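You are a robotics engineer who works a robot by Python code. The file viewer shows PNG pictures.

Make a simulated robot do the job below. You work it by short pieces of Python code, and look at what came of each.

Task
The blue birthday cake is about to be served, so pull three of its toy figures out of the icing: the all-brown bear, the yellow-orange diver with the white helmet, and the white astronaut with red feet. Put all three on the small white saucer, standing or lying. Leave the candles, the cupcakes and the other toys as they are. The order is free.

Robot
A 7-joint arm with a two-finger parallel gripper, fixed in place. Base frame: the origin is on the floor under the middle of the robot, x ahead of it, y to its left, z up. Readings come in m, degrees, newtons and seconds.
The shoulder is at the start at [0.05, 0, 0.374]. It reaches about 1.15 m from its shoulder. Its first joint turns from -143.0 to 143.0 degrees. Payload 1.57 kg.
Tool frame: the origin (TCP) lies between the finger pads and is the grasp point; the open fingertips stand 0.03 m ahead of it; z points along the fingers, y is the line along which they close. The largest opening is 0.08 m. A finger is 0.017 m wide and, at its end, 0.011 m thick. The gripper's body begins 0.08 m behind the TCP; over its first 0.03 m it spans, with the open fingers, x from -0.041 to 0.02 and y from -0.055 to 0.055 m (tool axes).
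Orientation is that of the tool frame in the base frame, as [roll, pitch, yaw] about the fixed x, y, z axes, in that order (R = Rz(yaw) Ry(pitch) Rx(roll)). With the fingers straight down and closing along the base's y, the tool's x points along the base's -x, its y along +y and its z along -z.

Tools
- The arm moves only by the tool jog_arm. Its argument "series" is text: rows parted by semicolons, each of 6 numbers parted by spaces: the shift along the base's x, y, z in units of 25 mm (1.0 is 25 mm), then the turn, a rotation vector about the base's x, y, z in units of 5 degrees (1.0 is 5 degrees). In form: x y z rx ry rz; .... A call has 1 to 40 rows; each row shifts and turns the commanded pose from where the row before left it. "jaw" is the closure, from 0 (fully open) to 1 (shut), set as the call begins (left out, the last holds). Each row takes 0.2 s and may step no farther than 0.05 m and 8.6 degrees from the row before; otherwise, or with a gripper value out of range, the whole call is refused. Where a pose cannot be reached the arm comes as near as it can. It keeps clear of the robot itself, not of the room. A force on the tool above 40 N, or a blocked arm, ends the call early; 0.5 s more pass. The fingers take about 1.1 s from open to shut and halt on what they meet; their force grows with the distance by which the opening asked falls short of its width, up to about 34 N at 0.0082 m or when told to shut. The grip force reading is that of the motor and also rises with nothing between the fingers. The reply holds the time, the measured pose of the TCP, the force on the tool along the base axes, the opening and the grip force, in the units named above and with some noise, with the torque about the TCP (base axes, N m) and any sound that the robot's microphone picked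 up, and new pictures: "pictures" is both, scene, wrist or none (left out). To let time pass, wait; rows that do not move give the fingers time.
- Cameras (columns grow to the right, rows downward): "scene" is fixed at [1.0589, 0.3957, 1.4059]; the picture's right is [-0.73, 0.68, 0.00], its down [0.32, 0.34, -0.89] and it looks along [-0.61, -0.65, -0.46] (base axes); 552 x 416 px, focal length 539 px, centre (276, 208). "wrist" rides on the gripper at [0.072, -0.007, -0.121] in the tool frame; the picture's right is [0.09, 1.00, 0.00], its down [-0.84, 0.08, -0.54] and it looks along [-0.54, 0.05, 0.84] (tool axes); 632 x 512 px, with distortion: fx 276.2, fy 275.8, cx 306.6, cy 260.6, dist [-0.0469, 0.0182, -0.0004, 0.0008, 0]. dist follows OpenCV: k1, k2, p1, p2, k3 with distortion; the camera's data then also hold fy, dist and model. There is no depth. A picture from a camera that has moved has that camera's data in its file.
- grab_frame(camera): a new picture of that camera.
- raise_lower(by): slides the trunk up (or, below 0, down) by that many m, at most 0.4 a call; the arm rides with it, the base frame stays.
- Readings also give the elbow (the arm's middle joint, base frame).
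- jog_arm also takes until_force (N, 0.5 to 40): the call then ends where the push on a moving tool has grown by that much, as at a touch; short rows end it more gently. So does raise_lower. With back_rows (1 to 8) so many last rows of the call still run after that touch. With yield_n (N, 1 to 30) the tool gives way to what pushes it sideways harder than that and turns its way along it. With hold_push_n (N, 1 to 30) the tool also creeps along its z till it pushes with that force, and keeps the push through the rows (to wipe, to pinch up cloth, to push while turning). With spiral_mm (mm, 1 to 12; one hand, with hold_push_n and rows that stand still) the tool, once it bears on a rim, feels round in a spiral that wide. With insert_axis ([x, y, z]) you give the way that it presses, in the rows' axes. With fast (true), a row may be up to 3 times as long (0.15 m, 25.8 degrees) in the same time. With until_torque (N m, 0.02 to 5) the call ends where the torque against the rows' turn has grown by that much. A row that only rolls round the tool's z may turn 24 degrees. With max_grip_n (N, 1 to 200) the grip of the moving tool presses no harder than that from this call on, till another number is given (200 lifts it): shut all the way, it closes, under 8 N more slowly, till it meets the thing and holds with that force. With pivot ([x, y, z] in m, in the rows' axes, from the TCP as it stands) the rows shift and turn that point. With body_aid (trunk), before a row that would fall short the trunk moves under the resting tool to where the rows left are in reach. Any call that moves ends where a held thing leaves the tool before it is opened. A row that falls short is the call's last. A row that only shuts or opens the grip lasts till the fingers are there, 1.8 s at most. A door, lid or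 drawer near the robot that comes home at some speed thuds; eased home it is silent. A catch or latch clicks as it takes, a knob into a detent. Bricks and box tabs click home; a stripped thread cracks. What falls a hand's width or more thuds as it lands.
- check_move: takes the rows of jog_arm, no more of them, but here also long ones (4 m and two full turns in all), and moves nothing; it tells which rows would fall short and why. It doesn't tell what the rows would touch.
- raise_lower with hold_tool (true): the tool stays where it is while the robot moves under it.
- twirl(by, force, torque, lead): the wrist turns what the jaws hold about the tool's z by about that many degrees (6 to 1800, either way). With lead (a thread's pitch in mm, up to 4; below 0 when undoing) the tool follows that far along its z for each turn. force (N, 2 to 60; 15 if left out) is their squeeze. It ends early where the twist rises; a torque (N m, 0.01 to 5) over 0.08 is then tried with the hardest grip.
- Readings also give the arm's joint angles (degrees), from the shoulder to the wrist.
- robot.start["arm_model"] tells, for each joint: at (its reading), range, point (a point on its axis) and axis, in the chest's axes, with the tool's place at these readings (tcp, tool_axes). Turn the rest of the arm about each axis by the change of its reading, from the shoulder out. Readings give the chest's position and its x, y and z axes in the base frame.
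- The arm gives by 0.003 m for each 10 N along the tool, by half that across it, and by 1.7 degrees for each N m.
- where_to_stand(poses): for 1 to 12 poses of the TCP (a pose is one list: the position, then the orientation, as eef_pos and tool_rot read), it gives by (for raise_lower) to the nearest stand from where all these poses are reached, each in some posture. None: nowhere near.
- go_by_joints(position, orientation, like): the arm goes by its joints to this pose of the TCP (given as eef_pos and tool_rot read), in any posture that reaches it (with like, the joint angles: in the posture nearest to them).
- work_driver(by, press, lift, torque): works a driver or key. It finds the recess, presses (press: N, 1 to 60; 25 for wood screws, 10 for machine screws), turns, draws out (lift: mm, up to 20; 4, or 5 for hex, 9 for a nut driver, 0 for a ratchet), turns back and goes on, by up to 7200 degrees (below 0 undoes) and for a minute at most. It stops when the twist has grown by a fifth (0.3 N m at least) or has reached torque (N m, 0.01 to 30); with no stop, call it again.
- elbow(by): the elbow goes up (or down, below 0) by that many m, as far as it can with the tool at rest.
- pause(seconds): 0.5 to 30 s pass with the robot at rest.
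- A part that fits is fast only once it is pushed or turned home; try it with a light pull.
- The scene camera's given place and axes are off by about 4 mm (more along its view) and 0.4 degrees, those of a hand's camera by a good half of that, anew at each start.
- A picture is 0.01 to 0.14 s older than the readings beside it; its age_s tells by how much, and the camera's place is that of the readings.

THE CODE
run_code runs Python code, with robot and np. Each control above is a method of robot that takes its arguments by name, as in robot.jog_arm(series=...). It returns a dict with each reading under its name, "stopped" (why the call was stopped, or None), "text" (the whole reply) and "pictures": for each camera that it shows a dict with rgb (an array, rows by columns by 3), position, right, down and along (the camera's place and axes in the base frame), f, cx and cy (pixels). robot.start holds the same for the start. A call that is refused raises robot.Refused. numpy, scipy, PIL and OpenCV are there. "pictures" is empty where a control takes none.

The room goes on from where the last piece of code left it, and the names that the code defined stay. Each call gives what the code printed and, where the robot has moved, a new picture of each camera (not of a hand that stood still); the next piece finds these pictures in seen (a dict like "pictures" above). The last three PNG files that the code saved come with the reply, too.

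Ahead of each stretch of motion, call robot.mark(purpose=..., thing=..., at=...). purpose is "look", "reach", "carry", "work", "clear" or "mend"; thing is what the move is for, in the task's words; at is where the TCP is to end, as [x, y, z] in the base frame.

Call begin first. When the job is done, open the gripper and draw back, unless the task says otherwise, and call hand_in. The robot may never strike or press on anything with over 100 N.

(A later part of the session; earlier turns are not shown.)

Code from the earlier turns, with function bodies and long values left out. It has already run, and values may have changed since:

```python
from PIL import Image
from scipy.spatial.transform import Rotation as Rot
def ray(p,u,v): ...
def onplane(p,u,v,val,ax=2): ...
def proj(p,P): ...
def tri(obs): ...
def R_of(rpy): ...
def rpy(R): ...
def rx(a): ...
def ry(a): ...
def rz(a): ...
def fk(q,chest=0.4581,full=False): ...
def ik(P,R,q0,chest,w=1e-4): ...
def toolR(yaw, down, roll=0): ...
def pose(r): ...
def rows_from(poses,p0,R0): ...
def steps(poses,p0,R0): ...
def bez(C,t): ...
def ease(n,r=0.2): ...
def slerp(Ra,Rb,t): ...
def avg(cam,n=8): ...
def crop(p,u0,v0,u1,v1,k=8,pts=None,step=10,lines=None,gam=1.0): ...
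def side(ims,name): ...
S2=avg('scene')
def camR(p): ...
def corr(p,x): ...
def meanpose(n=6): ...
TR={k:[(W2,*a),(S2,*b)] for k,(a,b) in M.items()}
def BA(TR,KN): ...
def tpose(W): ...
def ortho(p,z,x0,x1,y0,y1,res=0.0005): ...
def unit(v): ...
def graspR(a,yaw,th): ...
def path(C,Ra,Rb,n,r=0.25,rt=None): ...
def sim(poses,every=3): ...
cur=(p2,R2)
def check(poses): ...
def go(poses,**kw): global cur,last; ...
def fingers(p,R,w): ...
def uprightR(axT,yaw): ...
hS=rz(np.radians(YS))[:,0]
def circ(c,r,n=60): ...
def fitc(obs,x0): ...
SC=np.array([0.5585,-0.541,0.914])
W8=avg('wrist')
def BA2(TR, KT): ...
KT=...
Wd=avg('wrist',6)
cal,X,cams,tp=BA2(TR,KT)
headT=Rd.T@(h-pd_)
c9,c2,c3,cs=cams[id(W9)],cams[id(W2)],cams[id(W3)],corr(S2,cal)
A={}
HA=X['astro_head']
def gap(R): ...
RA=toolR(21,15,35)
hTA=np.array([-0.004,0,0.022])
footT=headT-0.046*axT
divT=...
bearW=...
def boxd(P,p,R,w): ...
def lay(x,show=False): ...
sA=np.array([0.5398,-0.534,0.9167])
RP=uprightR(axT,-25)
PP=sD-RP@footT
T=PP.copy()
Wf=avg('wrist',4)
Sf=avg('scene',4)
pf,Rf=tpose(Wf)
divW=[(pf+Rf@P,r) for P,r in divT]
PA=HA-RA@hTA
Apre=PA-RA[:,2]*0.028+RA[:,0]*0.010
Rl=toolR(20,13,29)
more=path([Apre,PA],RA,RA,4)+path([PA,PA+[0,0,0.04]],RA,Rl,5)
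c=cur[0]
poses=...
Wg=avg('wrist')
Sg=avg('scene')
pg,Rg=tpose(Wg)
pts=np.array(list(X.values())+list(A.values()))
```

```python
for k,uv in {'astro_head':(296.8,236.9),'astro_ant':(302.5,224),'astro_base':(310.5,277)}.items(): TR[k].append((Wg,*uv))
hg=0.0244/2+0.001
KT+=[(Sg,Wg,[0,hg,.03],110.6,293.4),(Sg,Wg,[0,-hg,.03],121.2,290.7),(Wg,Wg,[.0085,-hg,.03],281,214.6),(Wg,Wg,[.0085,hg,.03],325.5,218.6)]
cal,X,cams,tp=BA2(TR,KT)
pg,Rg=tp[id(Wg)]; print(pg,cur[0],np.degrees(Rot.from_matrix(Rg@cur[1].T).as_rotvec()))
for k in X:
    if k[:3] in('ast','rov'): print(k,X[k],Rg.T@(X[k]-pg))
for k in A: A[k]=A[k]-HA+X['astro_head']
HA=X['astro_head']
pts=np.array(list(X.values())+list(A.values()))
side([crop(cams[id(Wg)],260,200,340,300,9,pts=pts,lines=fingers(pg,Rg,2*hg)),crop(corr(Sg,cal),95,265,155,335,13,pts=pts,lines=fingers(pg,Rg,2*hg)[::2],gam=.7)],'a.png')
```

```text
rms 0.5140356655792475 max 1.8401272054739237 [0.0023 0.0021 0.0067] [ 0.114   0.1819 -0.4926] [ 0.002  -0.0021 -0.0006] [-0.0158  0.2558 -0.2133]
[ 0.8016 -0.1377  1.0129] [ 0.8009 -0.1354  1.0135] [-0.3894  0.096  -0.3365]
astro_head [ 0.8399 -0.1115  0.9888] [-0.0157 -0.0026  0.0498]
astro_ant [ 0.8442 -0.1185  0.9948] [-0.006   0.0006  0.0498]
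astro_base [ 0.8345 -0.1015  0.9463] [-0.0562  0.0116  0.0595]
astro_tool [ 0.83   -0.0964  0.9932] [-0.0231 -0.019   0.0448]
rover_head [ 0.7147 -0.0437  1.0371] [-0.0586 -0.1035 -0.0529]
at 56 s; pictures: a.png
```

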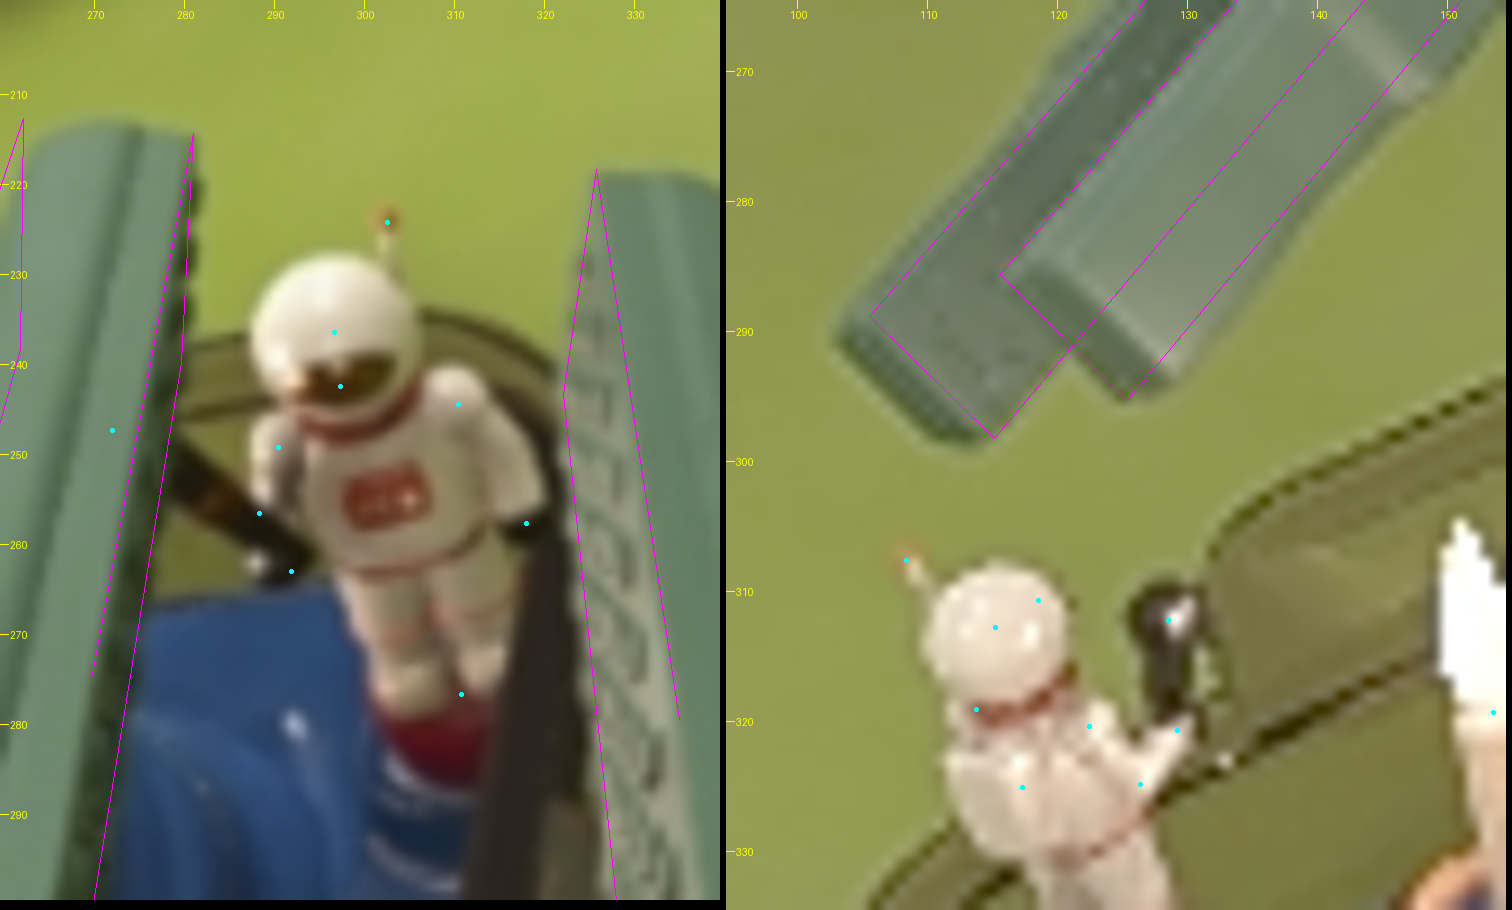

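```python
hTA=np.array([-0.005,0,0.021]); PA=HA-RA@hTA
off=(cur[0]-pg)*0.65
robot.mark(purpose='reach',thing='white astronaut with red feet',at=list(map(float,PA)))
poses=path([cur[0],PA+off],cur[1],RA,7,r=0.3)
check(poses); go(poses)
Wh=avg('wrist');Sh=avg('scene'); ph,Rh=tpose(Wh); print(Rh.T@(HA-ph))
side([crop(corr(Wh,cal),260,200,340,300,9,pts=[ph+Rh@hTA],lines=fingers(ph,Rh,2*hg)),crop(corr(Sh,cal),85,280,145,350,13,pts=[HA],lines=fingers(ph,Rh,2*hg)[::2],gam=.7)],'a.png')
```

```text
[0.0063 0.    ] every row is in reach
t: 57.3
eef_pos: [0.8231, -0.1193, 0.9976]
tool_rot: [-115.9, -52.4, -48.4]
force: [-0.3, -0.6, -0.4]
moment: [0.03, 0.04, 0.01]
width: 0.0244
gripper_force: 0.0
joint angles: [7.4, 12.1, 9.0, 7.9, 38.9, 18.6, 162.4]
elbow: [0.3693, -0.1405, 1.0034]
joints allow a turn about the tool's z of: [10.0, -360.0]
trunk travel left (down, up): [-0.209, 0.001]
chest position: [0.001, -0.0007, 0.5741]
chest axes: [[1.0, 0.0, -0.0022], [0.0, 1.0, 0.0], [0.0022, 0.0, 1.0]]
aim [ 0.8225 -0.1195  0.9986] is [ 0.8229 -0.1211  0.9963] rot err [-0.4087  0.2578 -0.2505]
[-0.0035 -0.0013  0.0206]
at 57 s; pictures: scene, wrist, a.png
```

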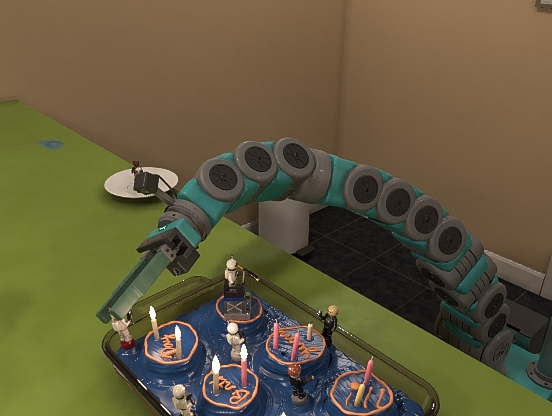

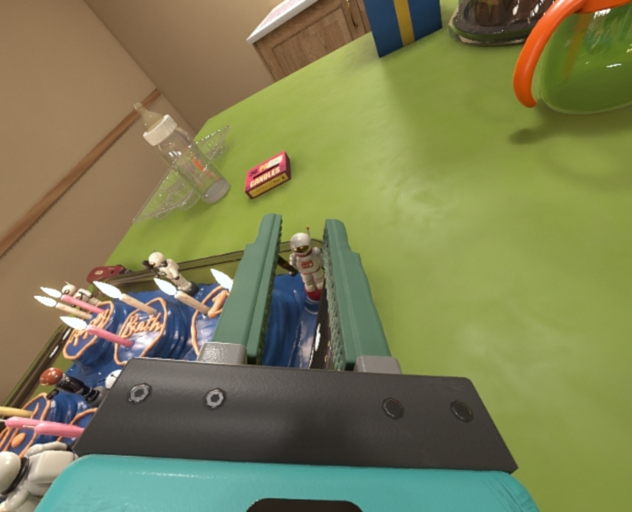

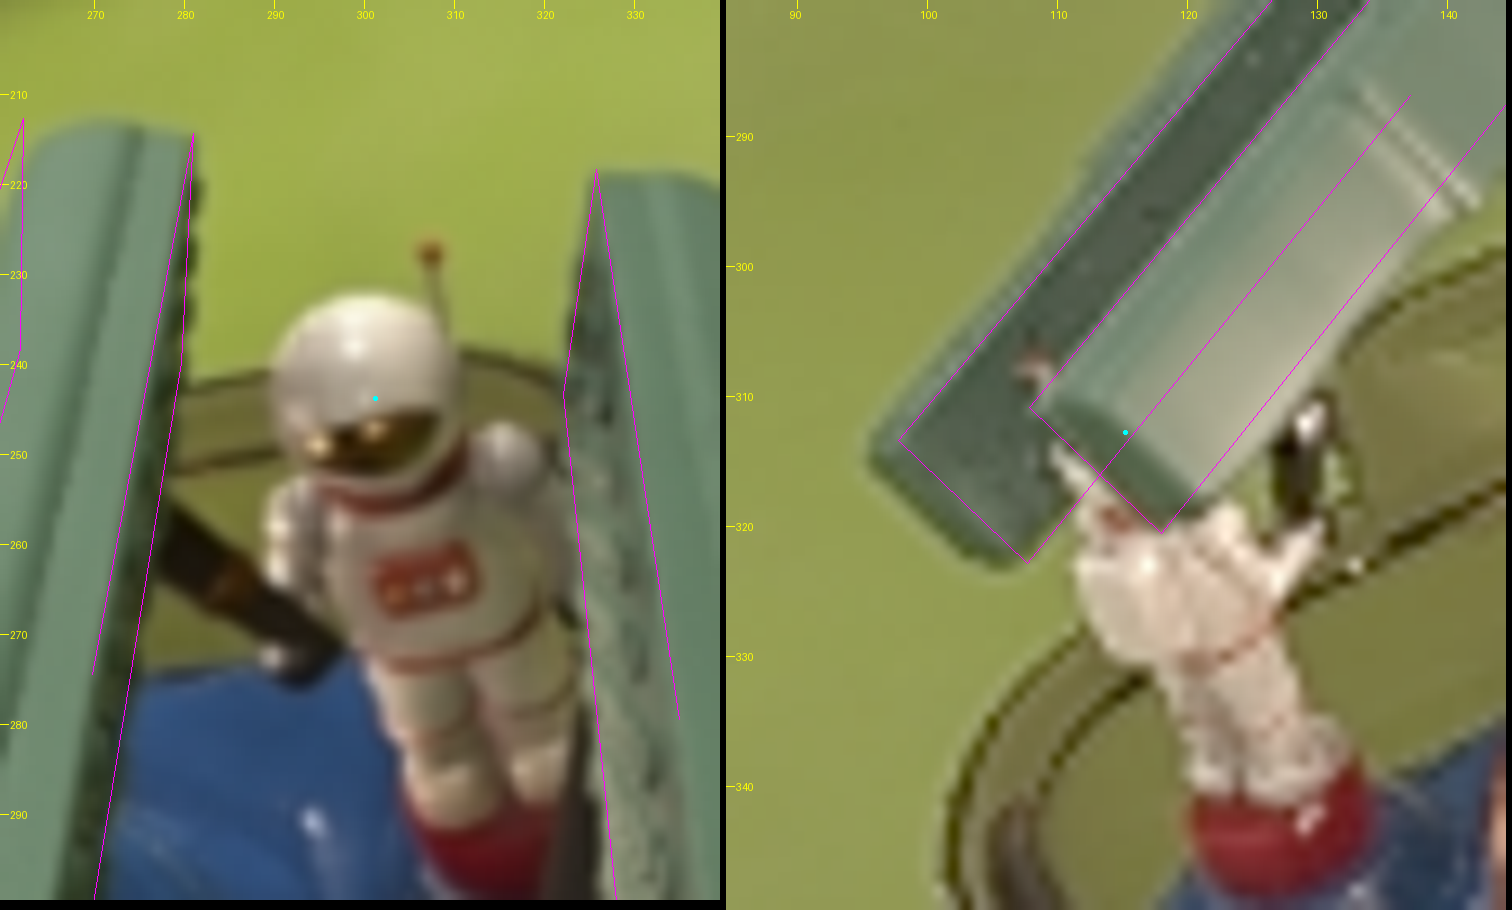

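```python
robot.mark(purpose='work',thing='white astronaut with red feet',at=list(map(float,PA+[0,0,0.04])))
go([cur]*6,jaw=1.0,max_grip_n=18)
Wi=avg('wrist',6);Si=avg('scene',6); pi_,Ri=tpose(Wi)
side([crop(Wh,270,210,335,305,8),crop(corr(Wi,cal),270,210,335,305,8,pts=[pi_+Ri@hTA]),crop(Si,85,285,145,350,11,gam=.7)],'a.png')
```

```text
t: 59.7
eef_pos: [0.8211, -0.1196, 0.9987]
tool_rot: [-115.4, -52.2, -48.8]
force: [-0.1, 0.4, 1.1]
mean force: [0.36, -0.21, 0.6]
moment: [0.0, -0.02, -0.03]
width: 0.0112
gripper_force: 16.1
joint angles: [7.2, 12.0, 9.1, 8.0, 39.0, 18.6, 162.3]
elbow: [0.3662, -0.1402, 1.0012]
joints allow a turn about the tool's z of: [10.0, -360.0]
trunk travel left (down, up): [-0.209, 0.001]
chest position: [0.0009, -0.0007, 0.5741]
chest axes: [[1.0, 0.0, -0.0021], [0.0, 1.0, 0.0], [0.0021, 0.0, 1.0]]
aim [ 0.8225 -0.1195  0.9986] is [ 0.823  -0.1226  0.9972] rot err [-0.1147  0.0418 -0.2681]
at 60 s; pictures: scene, wrist, a.png
```

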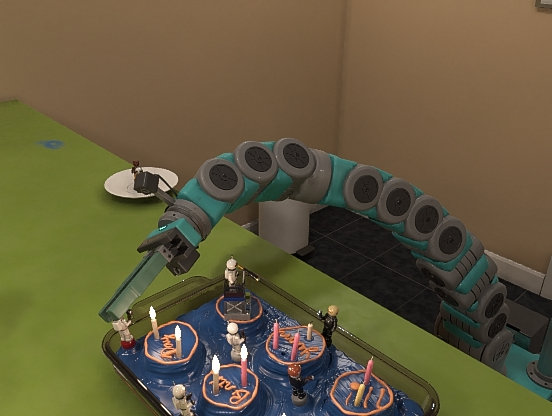

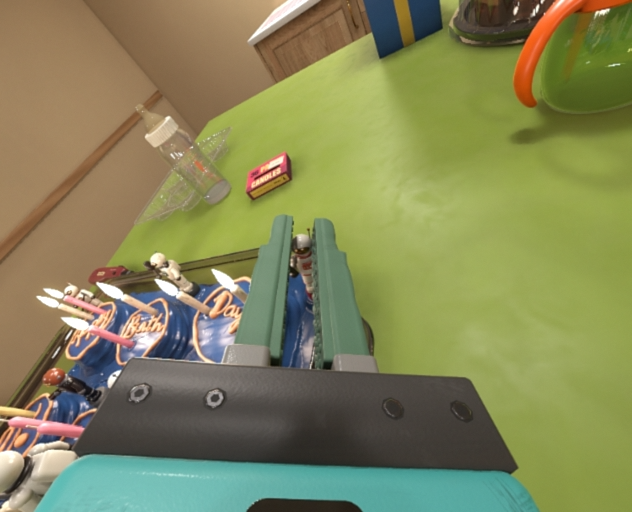

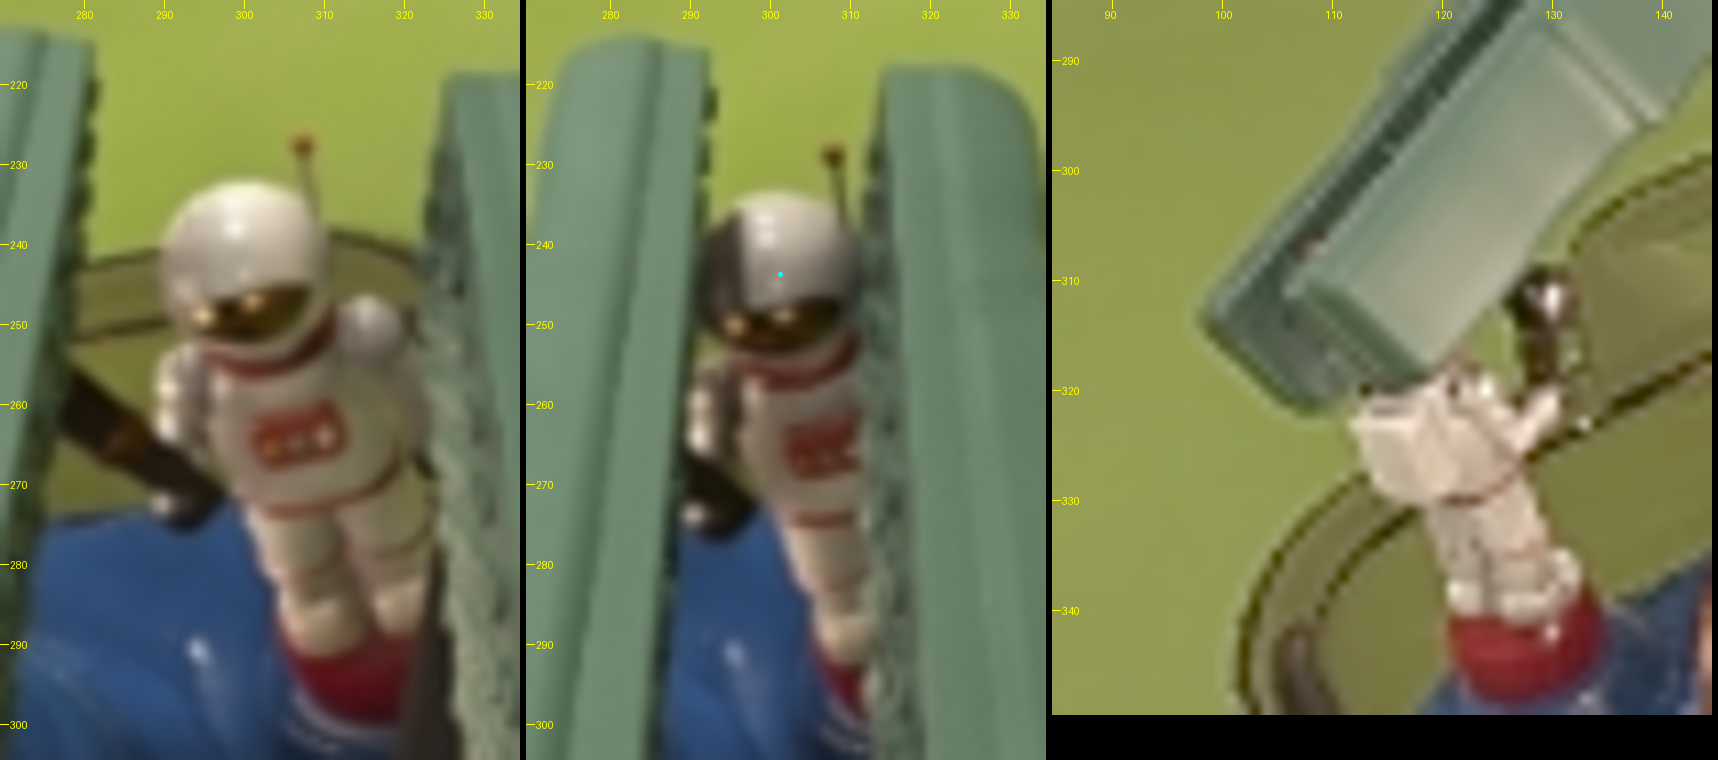

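```python
c=cur[0]; Rl=toolR(21,14,33)
poses=path([c,c+[0,0.002,0.038]],cur[1],Rl,10,r=0.4)
check(poses)
assert 'every row' in robot.check_move(series=rows_from(poses,*cur))['text']
go(poses)
Wj=avg('wrist',6);Sj=avg('scene',6); pj,Rj=tpose(Wj)
side([crop(Wi,270,210,335,305,8),crop(corr(Wj,cal),270,210,335,305,8,pts=[pj+Rj@hTA]),crop(Sj,85,265,165,360,8,gam=.7)],'a.png')
```

```text
[0.0063 0.3727] every row is in reach
t: 62.0
eef_pos: [0.8218, -0.1173, 1.0373]
tool_rot: [-115.3, -54.4, -48.4]
force: [0.4, -0.8, 0.3]
moment: [0.02, 0.03, -0.05]
width: 0.0112
gripper_force: 16.1
joint angles: [8.4, 13.5, 7.9, 4.5, 38.2, 20.9, 168.0]
elbow: [0.378, -0.1386, 0.9991]
joints allow a turn about the tool's z of: [0.0, -360.0]
trunk travel left (down, up): [-0.209, 0.001]
chest position: [0.001, -0.0007, 0.5741]
chest axes: [[1.0, 0.0, -0.0022], [0.0, 1.0, 0.0], [0.0022, 0.0, 1.0]]
aim [ 0.8225 -0.1175  1.0366] is [ 0.8229 -0.1188  1.0366] rot err [-0.1998  0.2769 -0.242 ]
at 62 s; pictures: scene, wrist, a.png
```

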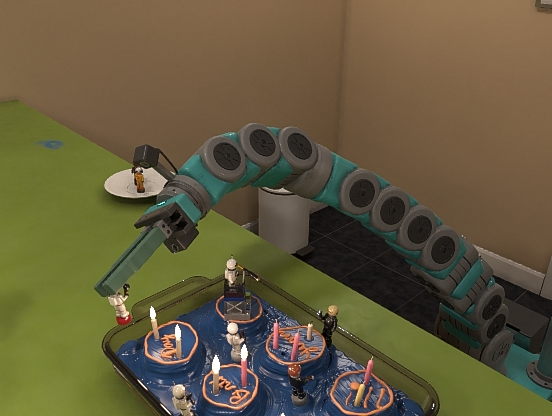

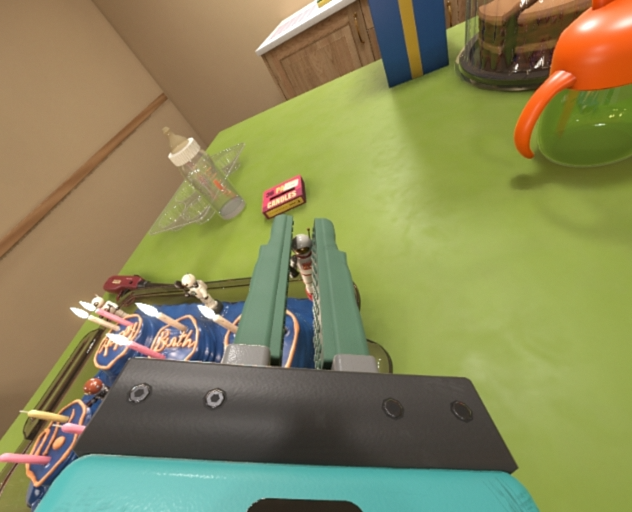

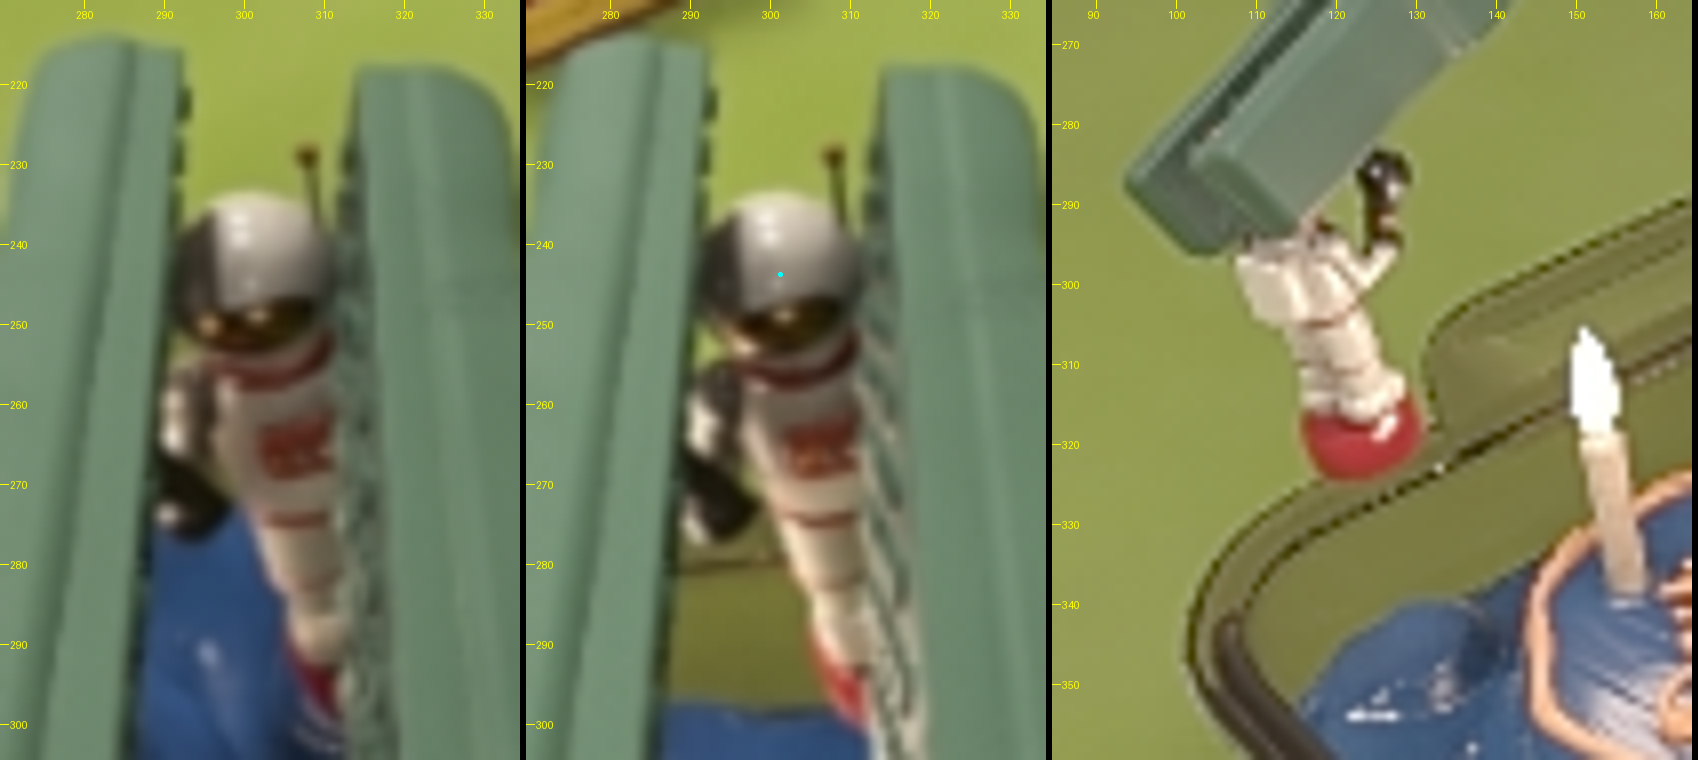

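```python
aA=unit(HA-X['astro_base']); aTA=Rg.T@aA; fTA=hTA-0.046*aTA
astT=[(hTA,.0065)]+[(hTA+Rg.T@(P-HA),r) for P,r in ((X['astro_tool'],.0035),(A['lsh'],.003),(A['rsh'],.003),(A['relb'],.003),(A['rhand'],.003),(A['lhand'],.003))]+[(hTA-0.017*aTA,.009),(hTA-0.042*aTA,.009)]
RP=uprightR(aTA,-21); PP=sA-RP@fTA; Ph=PP+[0,0,0.022]
c=cur[0]
poses=path([c,c+[-0.06,-0.08,0.015],[0.54,-0.37,1.06],Ph+[-0.008,0,0.06],Ph],cur[1],RP,26,r=0.28)
check(poses); sim(poses+[(PP,RP)],4)
for p,R in poses[-9:]+[(PP,RP)]:
    print(p+R@fTA, round(min(np.linalg.norm(p+R@P-Q)-r-t for P,r in astT for Q,t in bearW+divW),4), round(min(boxd(Q,p,R,0.021)-t for Q,t in bearW+divW),4))
```

```text
[0.0287 2.1874] every row is in reach
0 [ 0.8214 -0.1191  1.0368] [  8.  14.   8.   5.  39.  21. 167.] err 0.0000 0.0 links-counter 0.147
4 [ 0.7903 -0.1545  1.0421] [  8.  11.  10.   7.  35.  20. 164.] err 0.0000 0.0 links-counter 0.172
8 [ 0.7178 -0.2298  1.0487] [ 13.   7.  12.  11.  27.  17. 160.] err 0.0000 0.0 links-counter 0.180
12 [ 0.6411 -0.3154  1.0515] [ 20.   5.  13.  13.  22.  16. 158.] err 0.0000 0.0 links-counter 0.183
16 [ 0.5728 -0.4075  1.0479] [ 27.   4.  15.  14.  18.  16. 154.] err 0.0000 0.0 links-counter 0.195
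20 [ 0.5261 -0.4987  1.0287] [ 31.   5.  18.  13.  17.  15. 149.] err 0.0000 0.0 links-counter 0.199
24 [ 0.5208 -0.5285  0.9959] [ 32.   5.  19.  14.  15.  13. 146.] err 0.0000 0.0 links-counter 0.176
26 [ 0.521  -0.5286  0.9719] [ 31.   5.  21.  16.  14.  11. 143.] err 0.0000 0.0 links-counter 0.160
[ 0.5767 -0.4313  0.9897] 0.0816 0.0848
[ 0.5631 -0.4576  0.9857] 0.0553 0.0632
[ 0.5524 -0.4815  0.9802] 0.0337 0.0486
[ 0.545  -0.5017  0.9733] 0.019 0.0418
[ 0.5406 -0.5175  0.9648] 0.0131 0.0363
[ 0.5389 -0.5278  0.9552] 0.0139 0.025
[ 0.539  -0.5326  0.9464] 0.0118 0.0172
[ 0.5396 -0.5338  0.9407] 0.01 0.0132
[ 0.5398 -0.534   0.9387] 0.0097 0.0121
[ 0.5398 -0.534   0.9167] 0.0099 0.0061
at 62 s; pictures: scene, wrist
```

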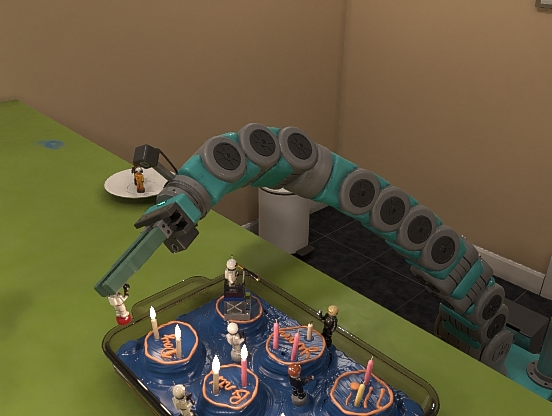

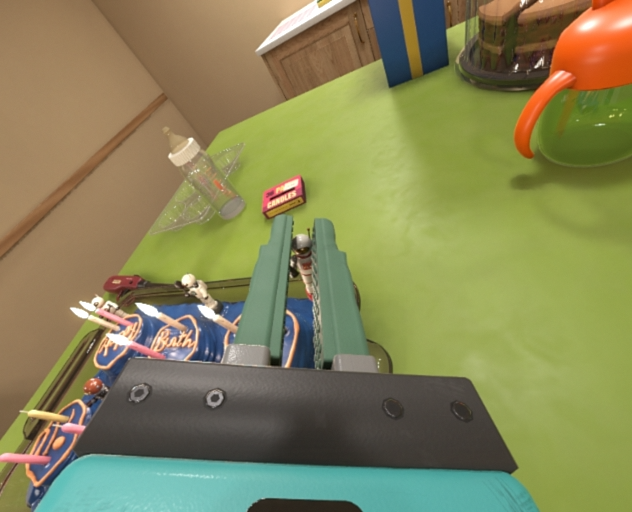

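```python
poses=path([c,c+[-0.06,-0.08,0.015],[0.535,-0.39,1.07],Ph+[-0.008,0,0.075],Ph],cur[1],RP,26,r=0.28)
assert 'every row' in robot.check_move(series=rows_from(poses+[(PP,RP)],*cur))['text']
robot.mark(purpose='carry',thing='white astronaut with red feet',at=list(map(float,PP)))
go(poses)
Wk=avg('wrist',6);Sk=avg('scene',8); pk,Rk=tpose(Wk); print('foot',pk+Rk@fTA)
side([crop(corr(Wk,cal),240,190,420,360,5,pts=[pk+Rk@hTA,pk+Rk@fTA,sA,bearW[0][0],divW[0][0]],lines=[circ(SC,0.034)]),crop(corr(Sk,cal),110,130,190,205,11,pts=[pk+Rk@hTA,pk+Rk@fTA,sA],lines=[circ(SC,0.034)])],'a.png')
```

```text
t: 68.3
eef_pos: [0.5205, -0.5294, 0.994]
tool_rot: [-124.4, -66.7, -79.0]
force: [0.2, 0.1, 0.2]
moment: [0.02, 0.05, 0.01]
width: 0.0112
gripper_force: 16.2
joint angles: [32.6, 5.0, 18.8, 14.6, 16.2, 12.7, 145.8]
elbow: [0.1294, -0.2633, 1.0219]
joints allow a turn about the tool's z of: [30.0, -340.0]
trunk travel left (down, up): [-0.209, 0.001]
chest position: [0.0, -0.0013, 0.5741]
chest axes: [[1.0, 0.0, -0.0004], [0.0, 1.0, 0.0011], [0.0004, -0.0011, 1.0]]
aim [ 0.521  -0.5286  0.9939] is [ 0.5206 -0.5289  0.9931] rot err [ 0.1353  0.0307 -0.1492]
foot [ 0.5393 -0.5342  0.9378]
at 68 s; pictures: scene, wrist, a.png
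```

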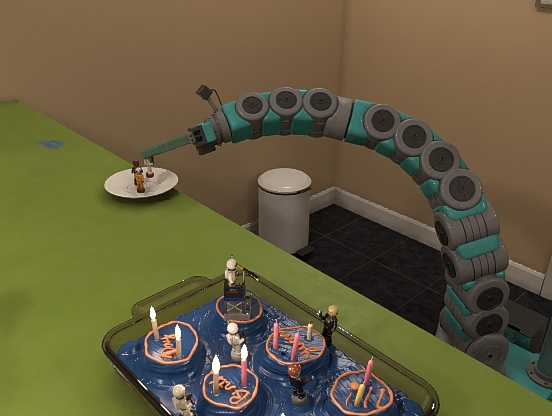

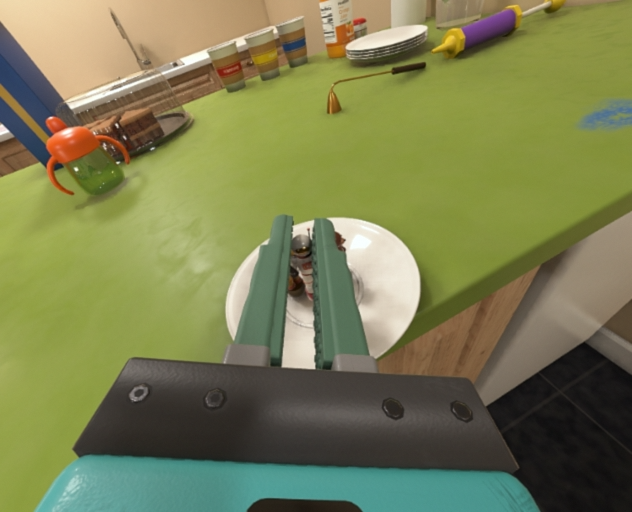

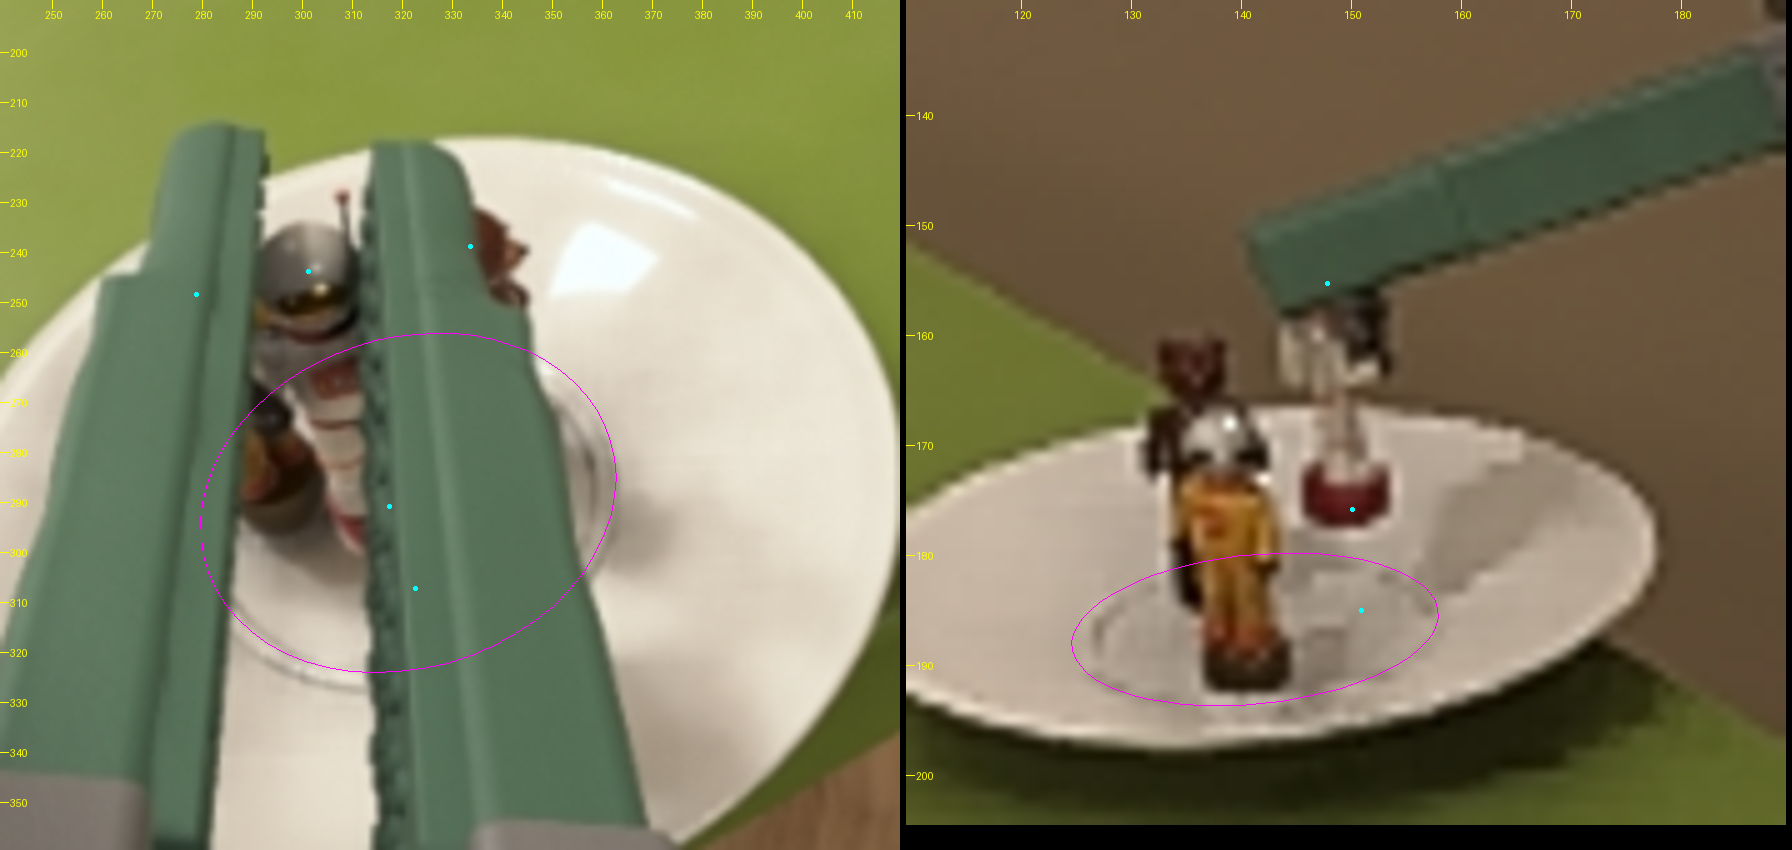

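```python
T=PP-0.001*hS
poses=path([cur[0],T+[0,0,0.0035]],cur[1],RP,5,r=0.25)+[(T+[0,0,0.0035-0.0008*i],RP) for i in range(1,11)]
go(poses,until_force=2.0)
Wl=avg('wrist',4);Sl=avg('scene',6); pl,Rl=tpose(Wl); print('foot',pl+Rl@fTA)
side([crop(corr(Wl,cal),240,190,420,340,5),crop(corr(Sl,cal),110,130,190,205,10,pts=[sA])],'a.png')
```

```text
t: 71.0
eef_pos: [0.5196, -0.5283, 0.9728]
tool_rot: [-124.4, -66.8, -78.9]
force: [-0.4, -0.6, 0.3]
moment: [-0.01, 0.02, 0.0]
width: 0.0112
gripper_force: 16.3
joint angles: [32.5, 4.5, 20.1, 15.9, 15.6, 11.4, 143.2]
elbow: [0.1177, -0.2654, 1.011]
joints allow a turn about the tool's z of: [40.0, -350.0]
trunk travel left (down, up): [-0.209, 0.001]
chest position: [0.0001, -0.0006, 0.5717]
chest axes: [[1.0, 0.0, -0.0004], [0.0, 1.0, 0.001], [0.0004, -0.001, 1.0]]
stopped in row 11: the force on the tool changed by as much as was asked; the commanded pose now lies on the row's line, as far along as the tool got
aim [ 0.5202 -0.5281  0.9674] is [ 0.5211 -0.5289  0.9735] rot err [ 0.0563  0.0212 -0.2623]
foot [ 0.5398 -0.5343  0.9183]
at 71 s; pictures: scene, wrist, a.png
```

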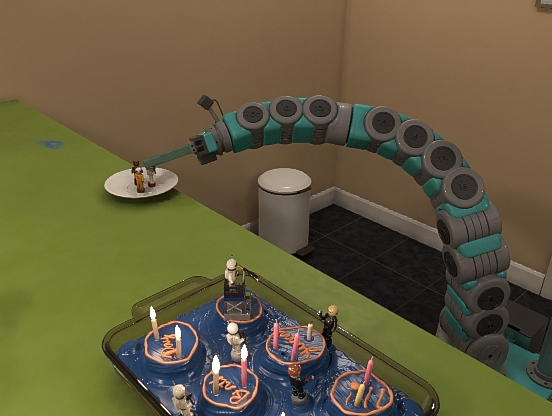

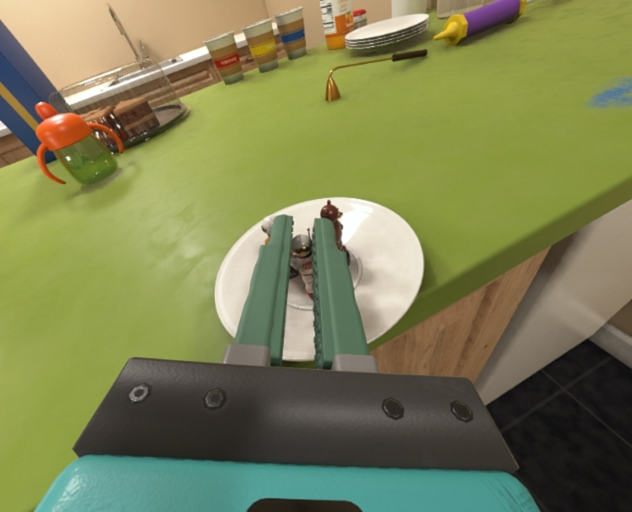

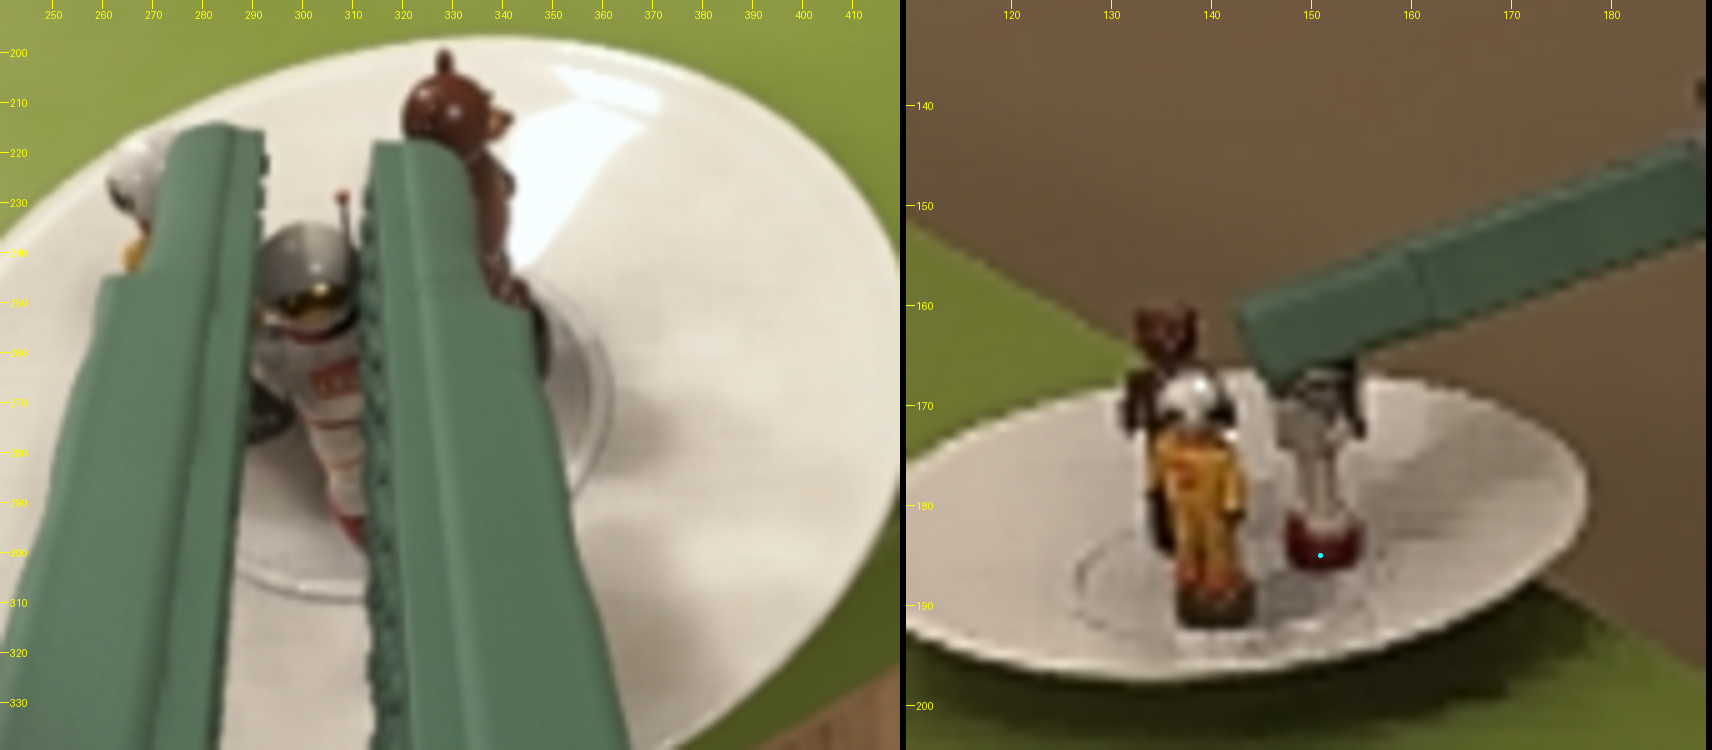

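```python
c,Rn=cur
up=c+Rn[:,0]*0.025-Rn[:,2]*0.012
Pe=c+[-0.055,0.03,0.11]; Re_=toolR(-24,25,5)
allp=path([c,c+Rn[:,0]*0.05-Rn[:,2]*0.02,Pe],Rn,Re_,13,r=0.3,rt=lambda e:np.clip((e-0.15)/0.85,0,1))
check(allp); print([Rn.T@(p-c) for p,R in allp[:6]])
assert 'every row' in robot.check_move(series=rows_from(allp,*cur))['text']
robot.mark(purpose='clear',thing='white astronaut with red feet',at=list(map(float,Pe)))
go([cur],jaw=0.73)
go(allp[:4])
go(allp[4:],jaw=0.0)
Wm=avg('wrist',6);Sm=avg('scene',8)
side([crop(Wm,220,190,400,340,5),crop(Sm,95,135,190,210,9)],'a.png')
side([crop(S2,90,245,450,416,2,step=50),crop(Sm,90,245,450,416,2,step=50)],'b.png')
df=np.abs(Sm['rgb'].astype(int)-S2['rgb']).max(2)
Image.fromarray(np.clip(df*3,0,255).astype(np.uint8)[140:416,80:460]).resize((1140,828)).save('c.png')
```

```text
[0.0143 2.3817] every row is in reach
[array([ 0.0017, -0.    , -0.0007]), array([ 0.0067, -0.0002, -0.0029]), array([ 0.0148, -0.0009, -0.0071]), array([ 0.0256, -0.0027, -0.0138]), array([ 0.0367, -0.0058, -0.0223]), array([ 0.0468, -0.0099, -0.0316])]
t: 71.7
eef_pos: [0.5192, -0.5288, 0.9726]
tool_rot: [-124.5, -66.7, -78.9]
force: [-0.2, 0.1, 0.3]
mean force: [0.09, -0.13, 0.31]
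moment: [0.0, 0.0, 0.02]
width: 0.0211
gripper_force: 0.0
joint angles: [32.6, 4.5, 20.1, 15.9, 15.6, 11.5, 143.2]
elbow: [0.1177, -0.2654, 1.011]
joints allow a turn about the tool's z of: [40.0, -350.0]
trunk travel left (down, up): [-0.209, 0.001]
chest position: [0.0001, -0.0006, 0.5717]
chest axes: [[1.0, 0.0, -0.0004], [0.0, 1.0, 0.0011], [0.0004, -0.0011, 1.0]]
aim [ 0.5211 -0.5289  0.9735] is [ 0.5206 -0.5293  0.9733] rot err [0.0627 0.0244 0.0036]
t: 73.0
eef_pos: [0.5104, -0.5314, 0.9999]
tool_rot: [-128.6, -67.0, -74.7]
force: [-0.8, -0.5, -0.1]
moment: [-0.03, -0.01, 0.01]
width: 0.0211
gripper_force: 0.1
joint angles: [33.9, 5.1, 18.1, 14.0, 16.0, 13.9, 146.1]
elbow: [0.1244, -0.258, 1.026]
joints allow a turn about the tool's z of: [30.0, -340.0]
trunk travel left (down, up): [-0.209, 0.001]
chest position: [0.0001, -0.0007, 0.5717]
chest axes: [[1.0, 0.0, -0.0004], [0.0, 1.0, 0.0012], [0.0004, -0.0012, 1.0]]
aim [ 0.5115 -0.5315  1.001 ] is [ 0.5114 -0.5314  0.999 ] rot err [0.1989 0.1196 0.3125]
t: 75.2
eef_pos: [0.4661, -0.4968, 1.0842]
tool_rot: [-169.8, -64.4, -35.5]
force: [0.5, -0.3, 0.0]
moment: [-0.03, -0.02, -0.02]
width: 0.0801
gripper_force: 0.0
joint angles: [39.8, 6.7, 10.8, 7.0, 11.6, 24.4, 152.6]
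elbow: [0.1371, -0.2242, 1.0733]
joints allow a turn about the tool's z of: [20.0, -320.0]
trunk travel left (down, up): [-0.209, 0.001]
chest position: [0.0001, -0.0005, 0.5717]
chest axes: [[1.0, 0.0, -0.0004], [0.0, 1.0, 0.0009], [0.0004, -0.0009, 1.0]]
aim [ 0.4661 -0.4989  1.0835] is [ 0.4672 -0.4988  1.0844] rot err [-0.0758  0.0205  0.0991]
at 75 s; pictures: scene, wrist, a.png, b.png, c.png
```

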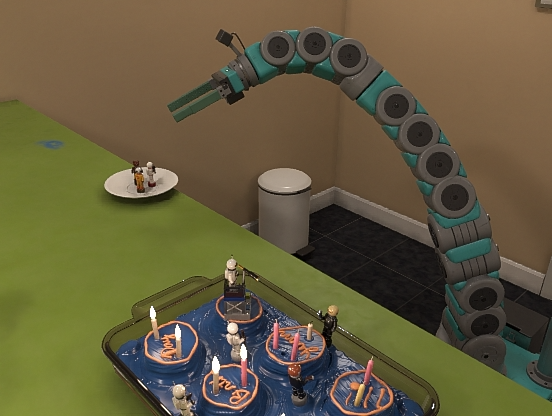

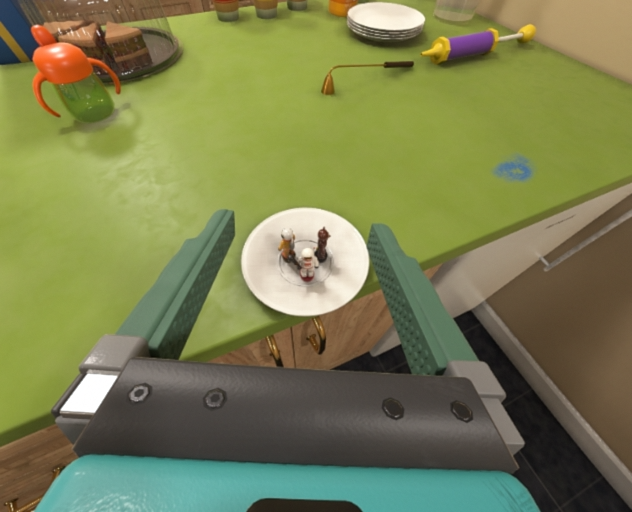

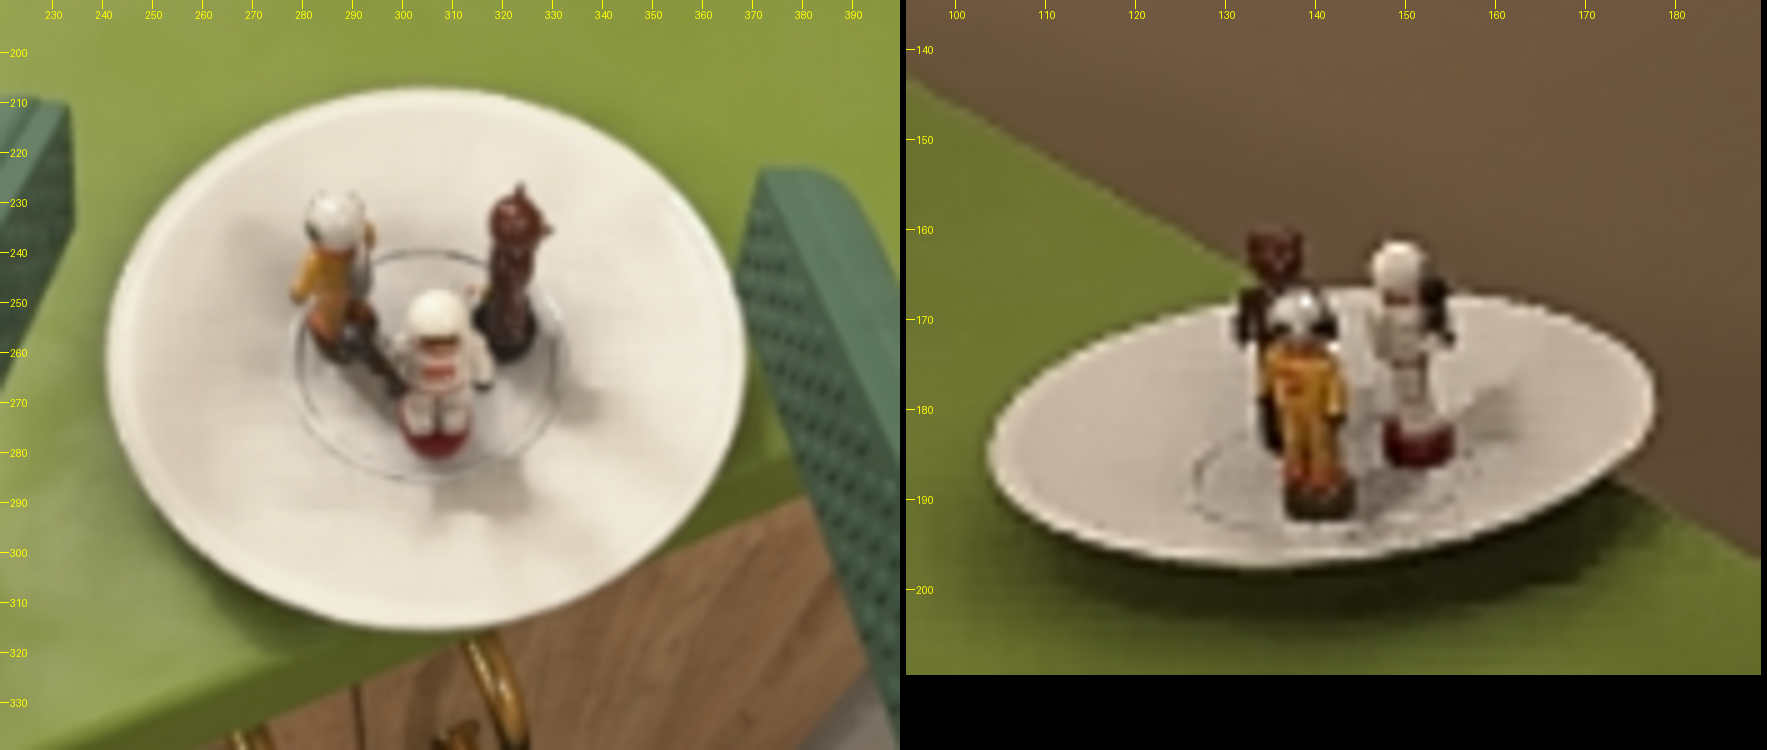

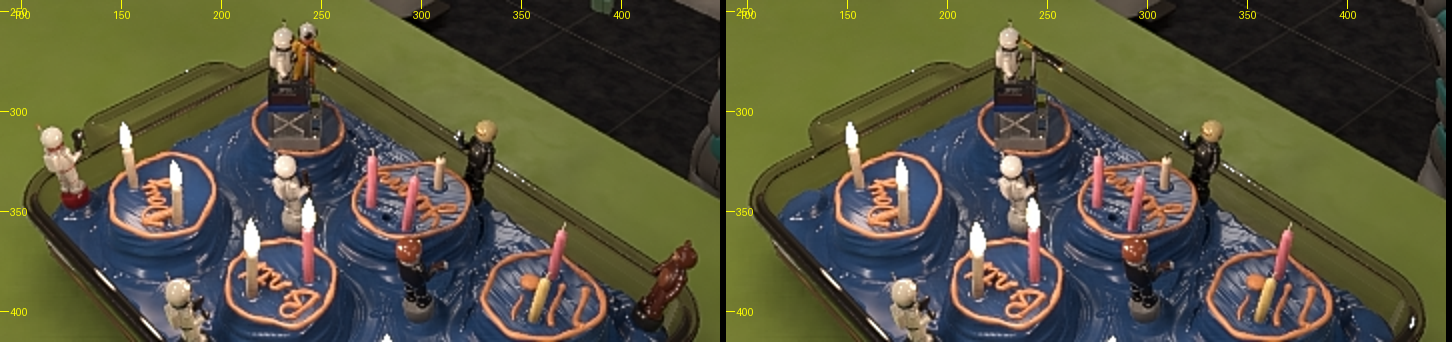

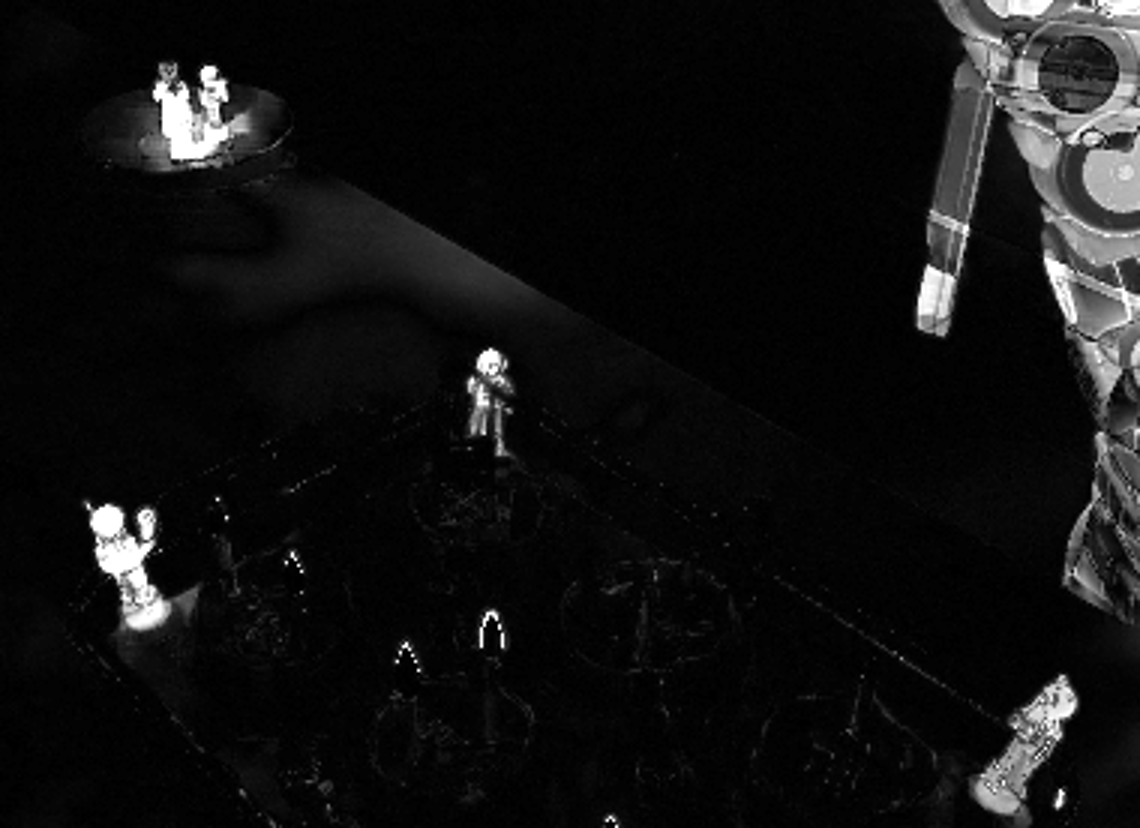

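Request:
hand_in()

```text
Handed in.
```

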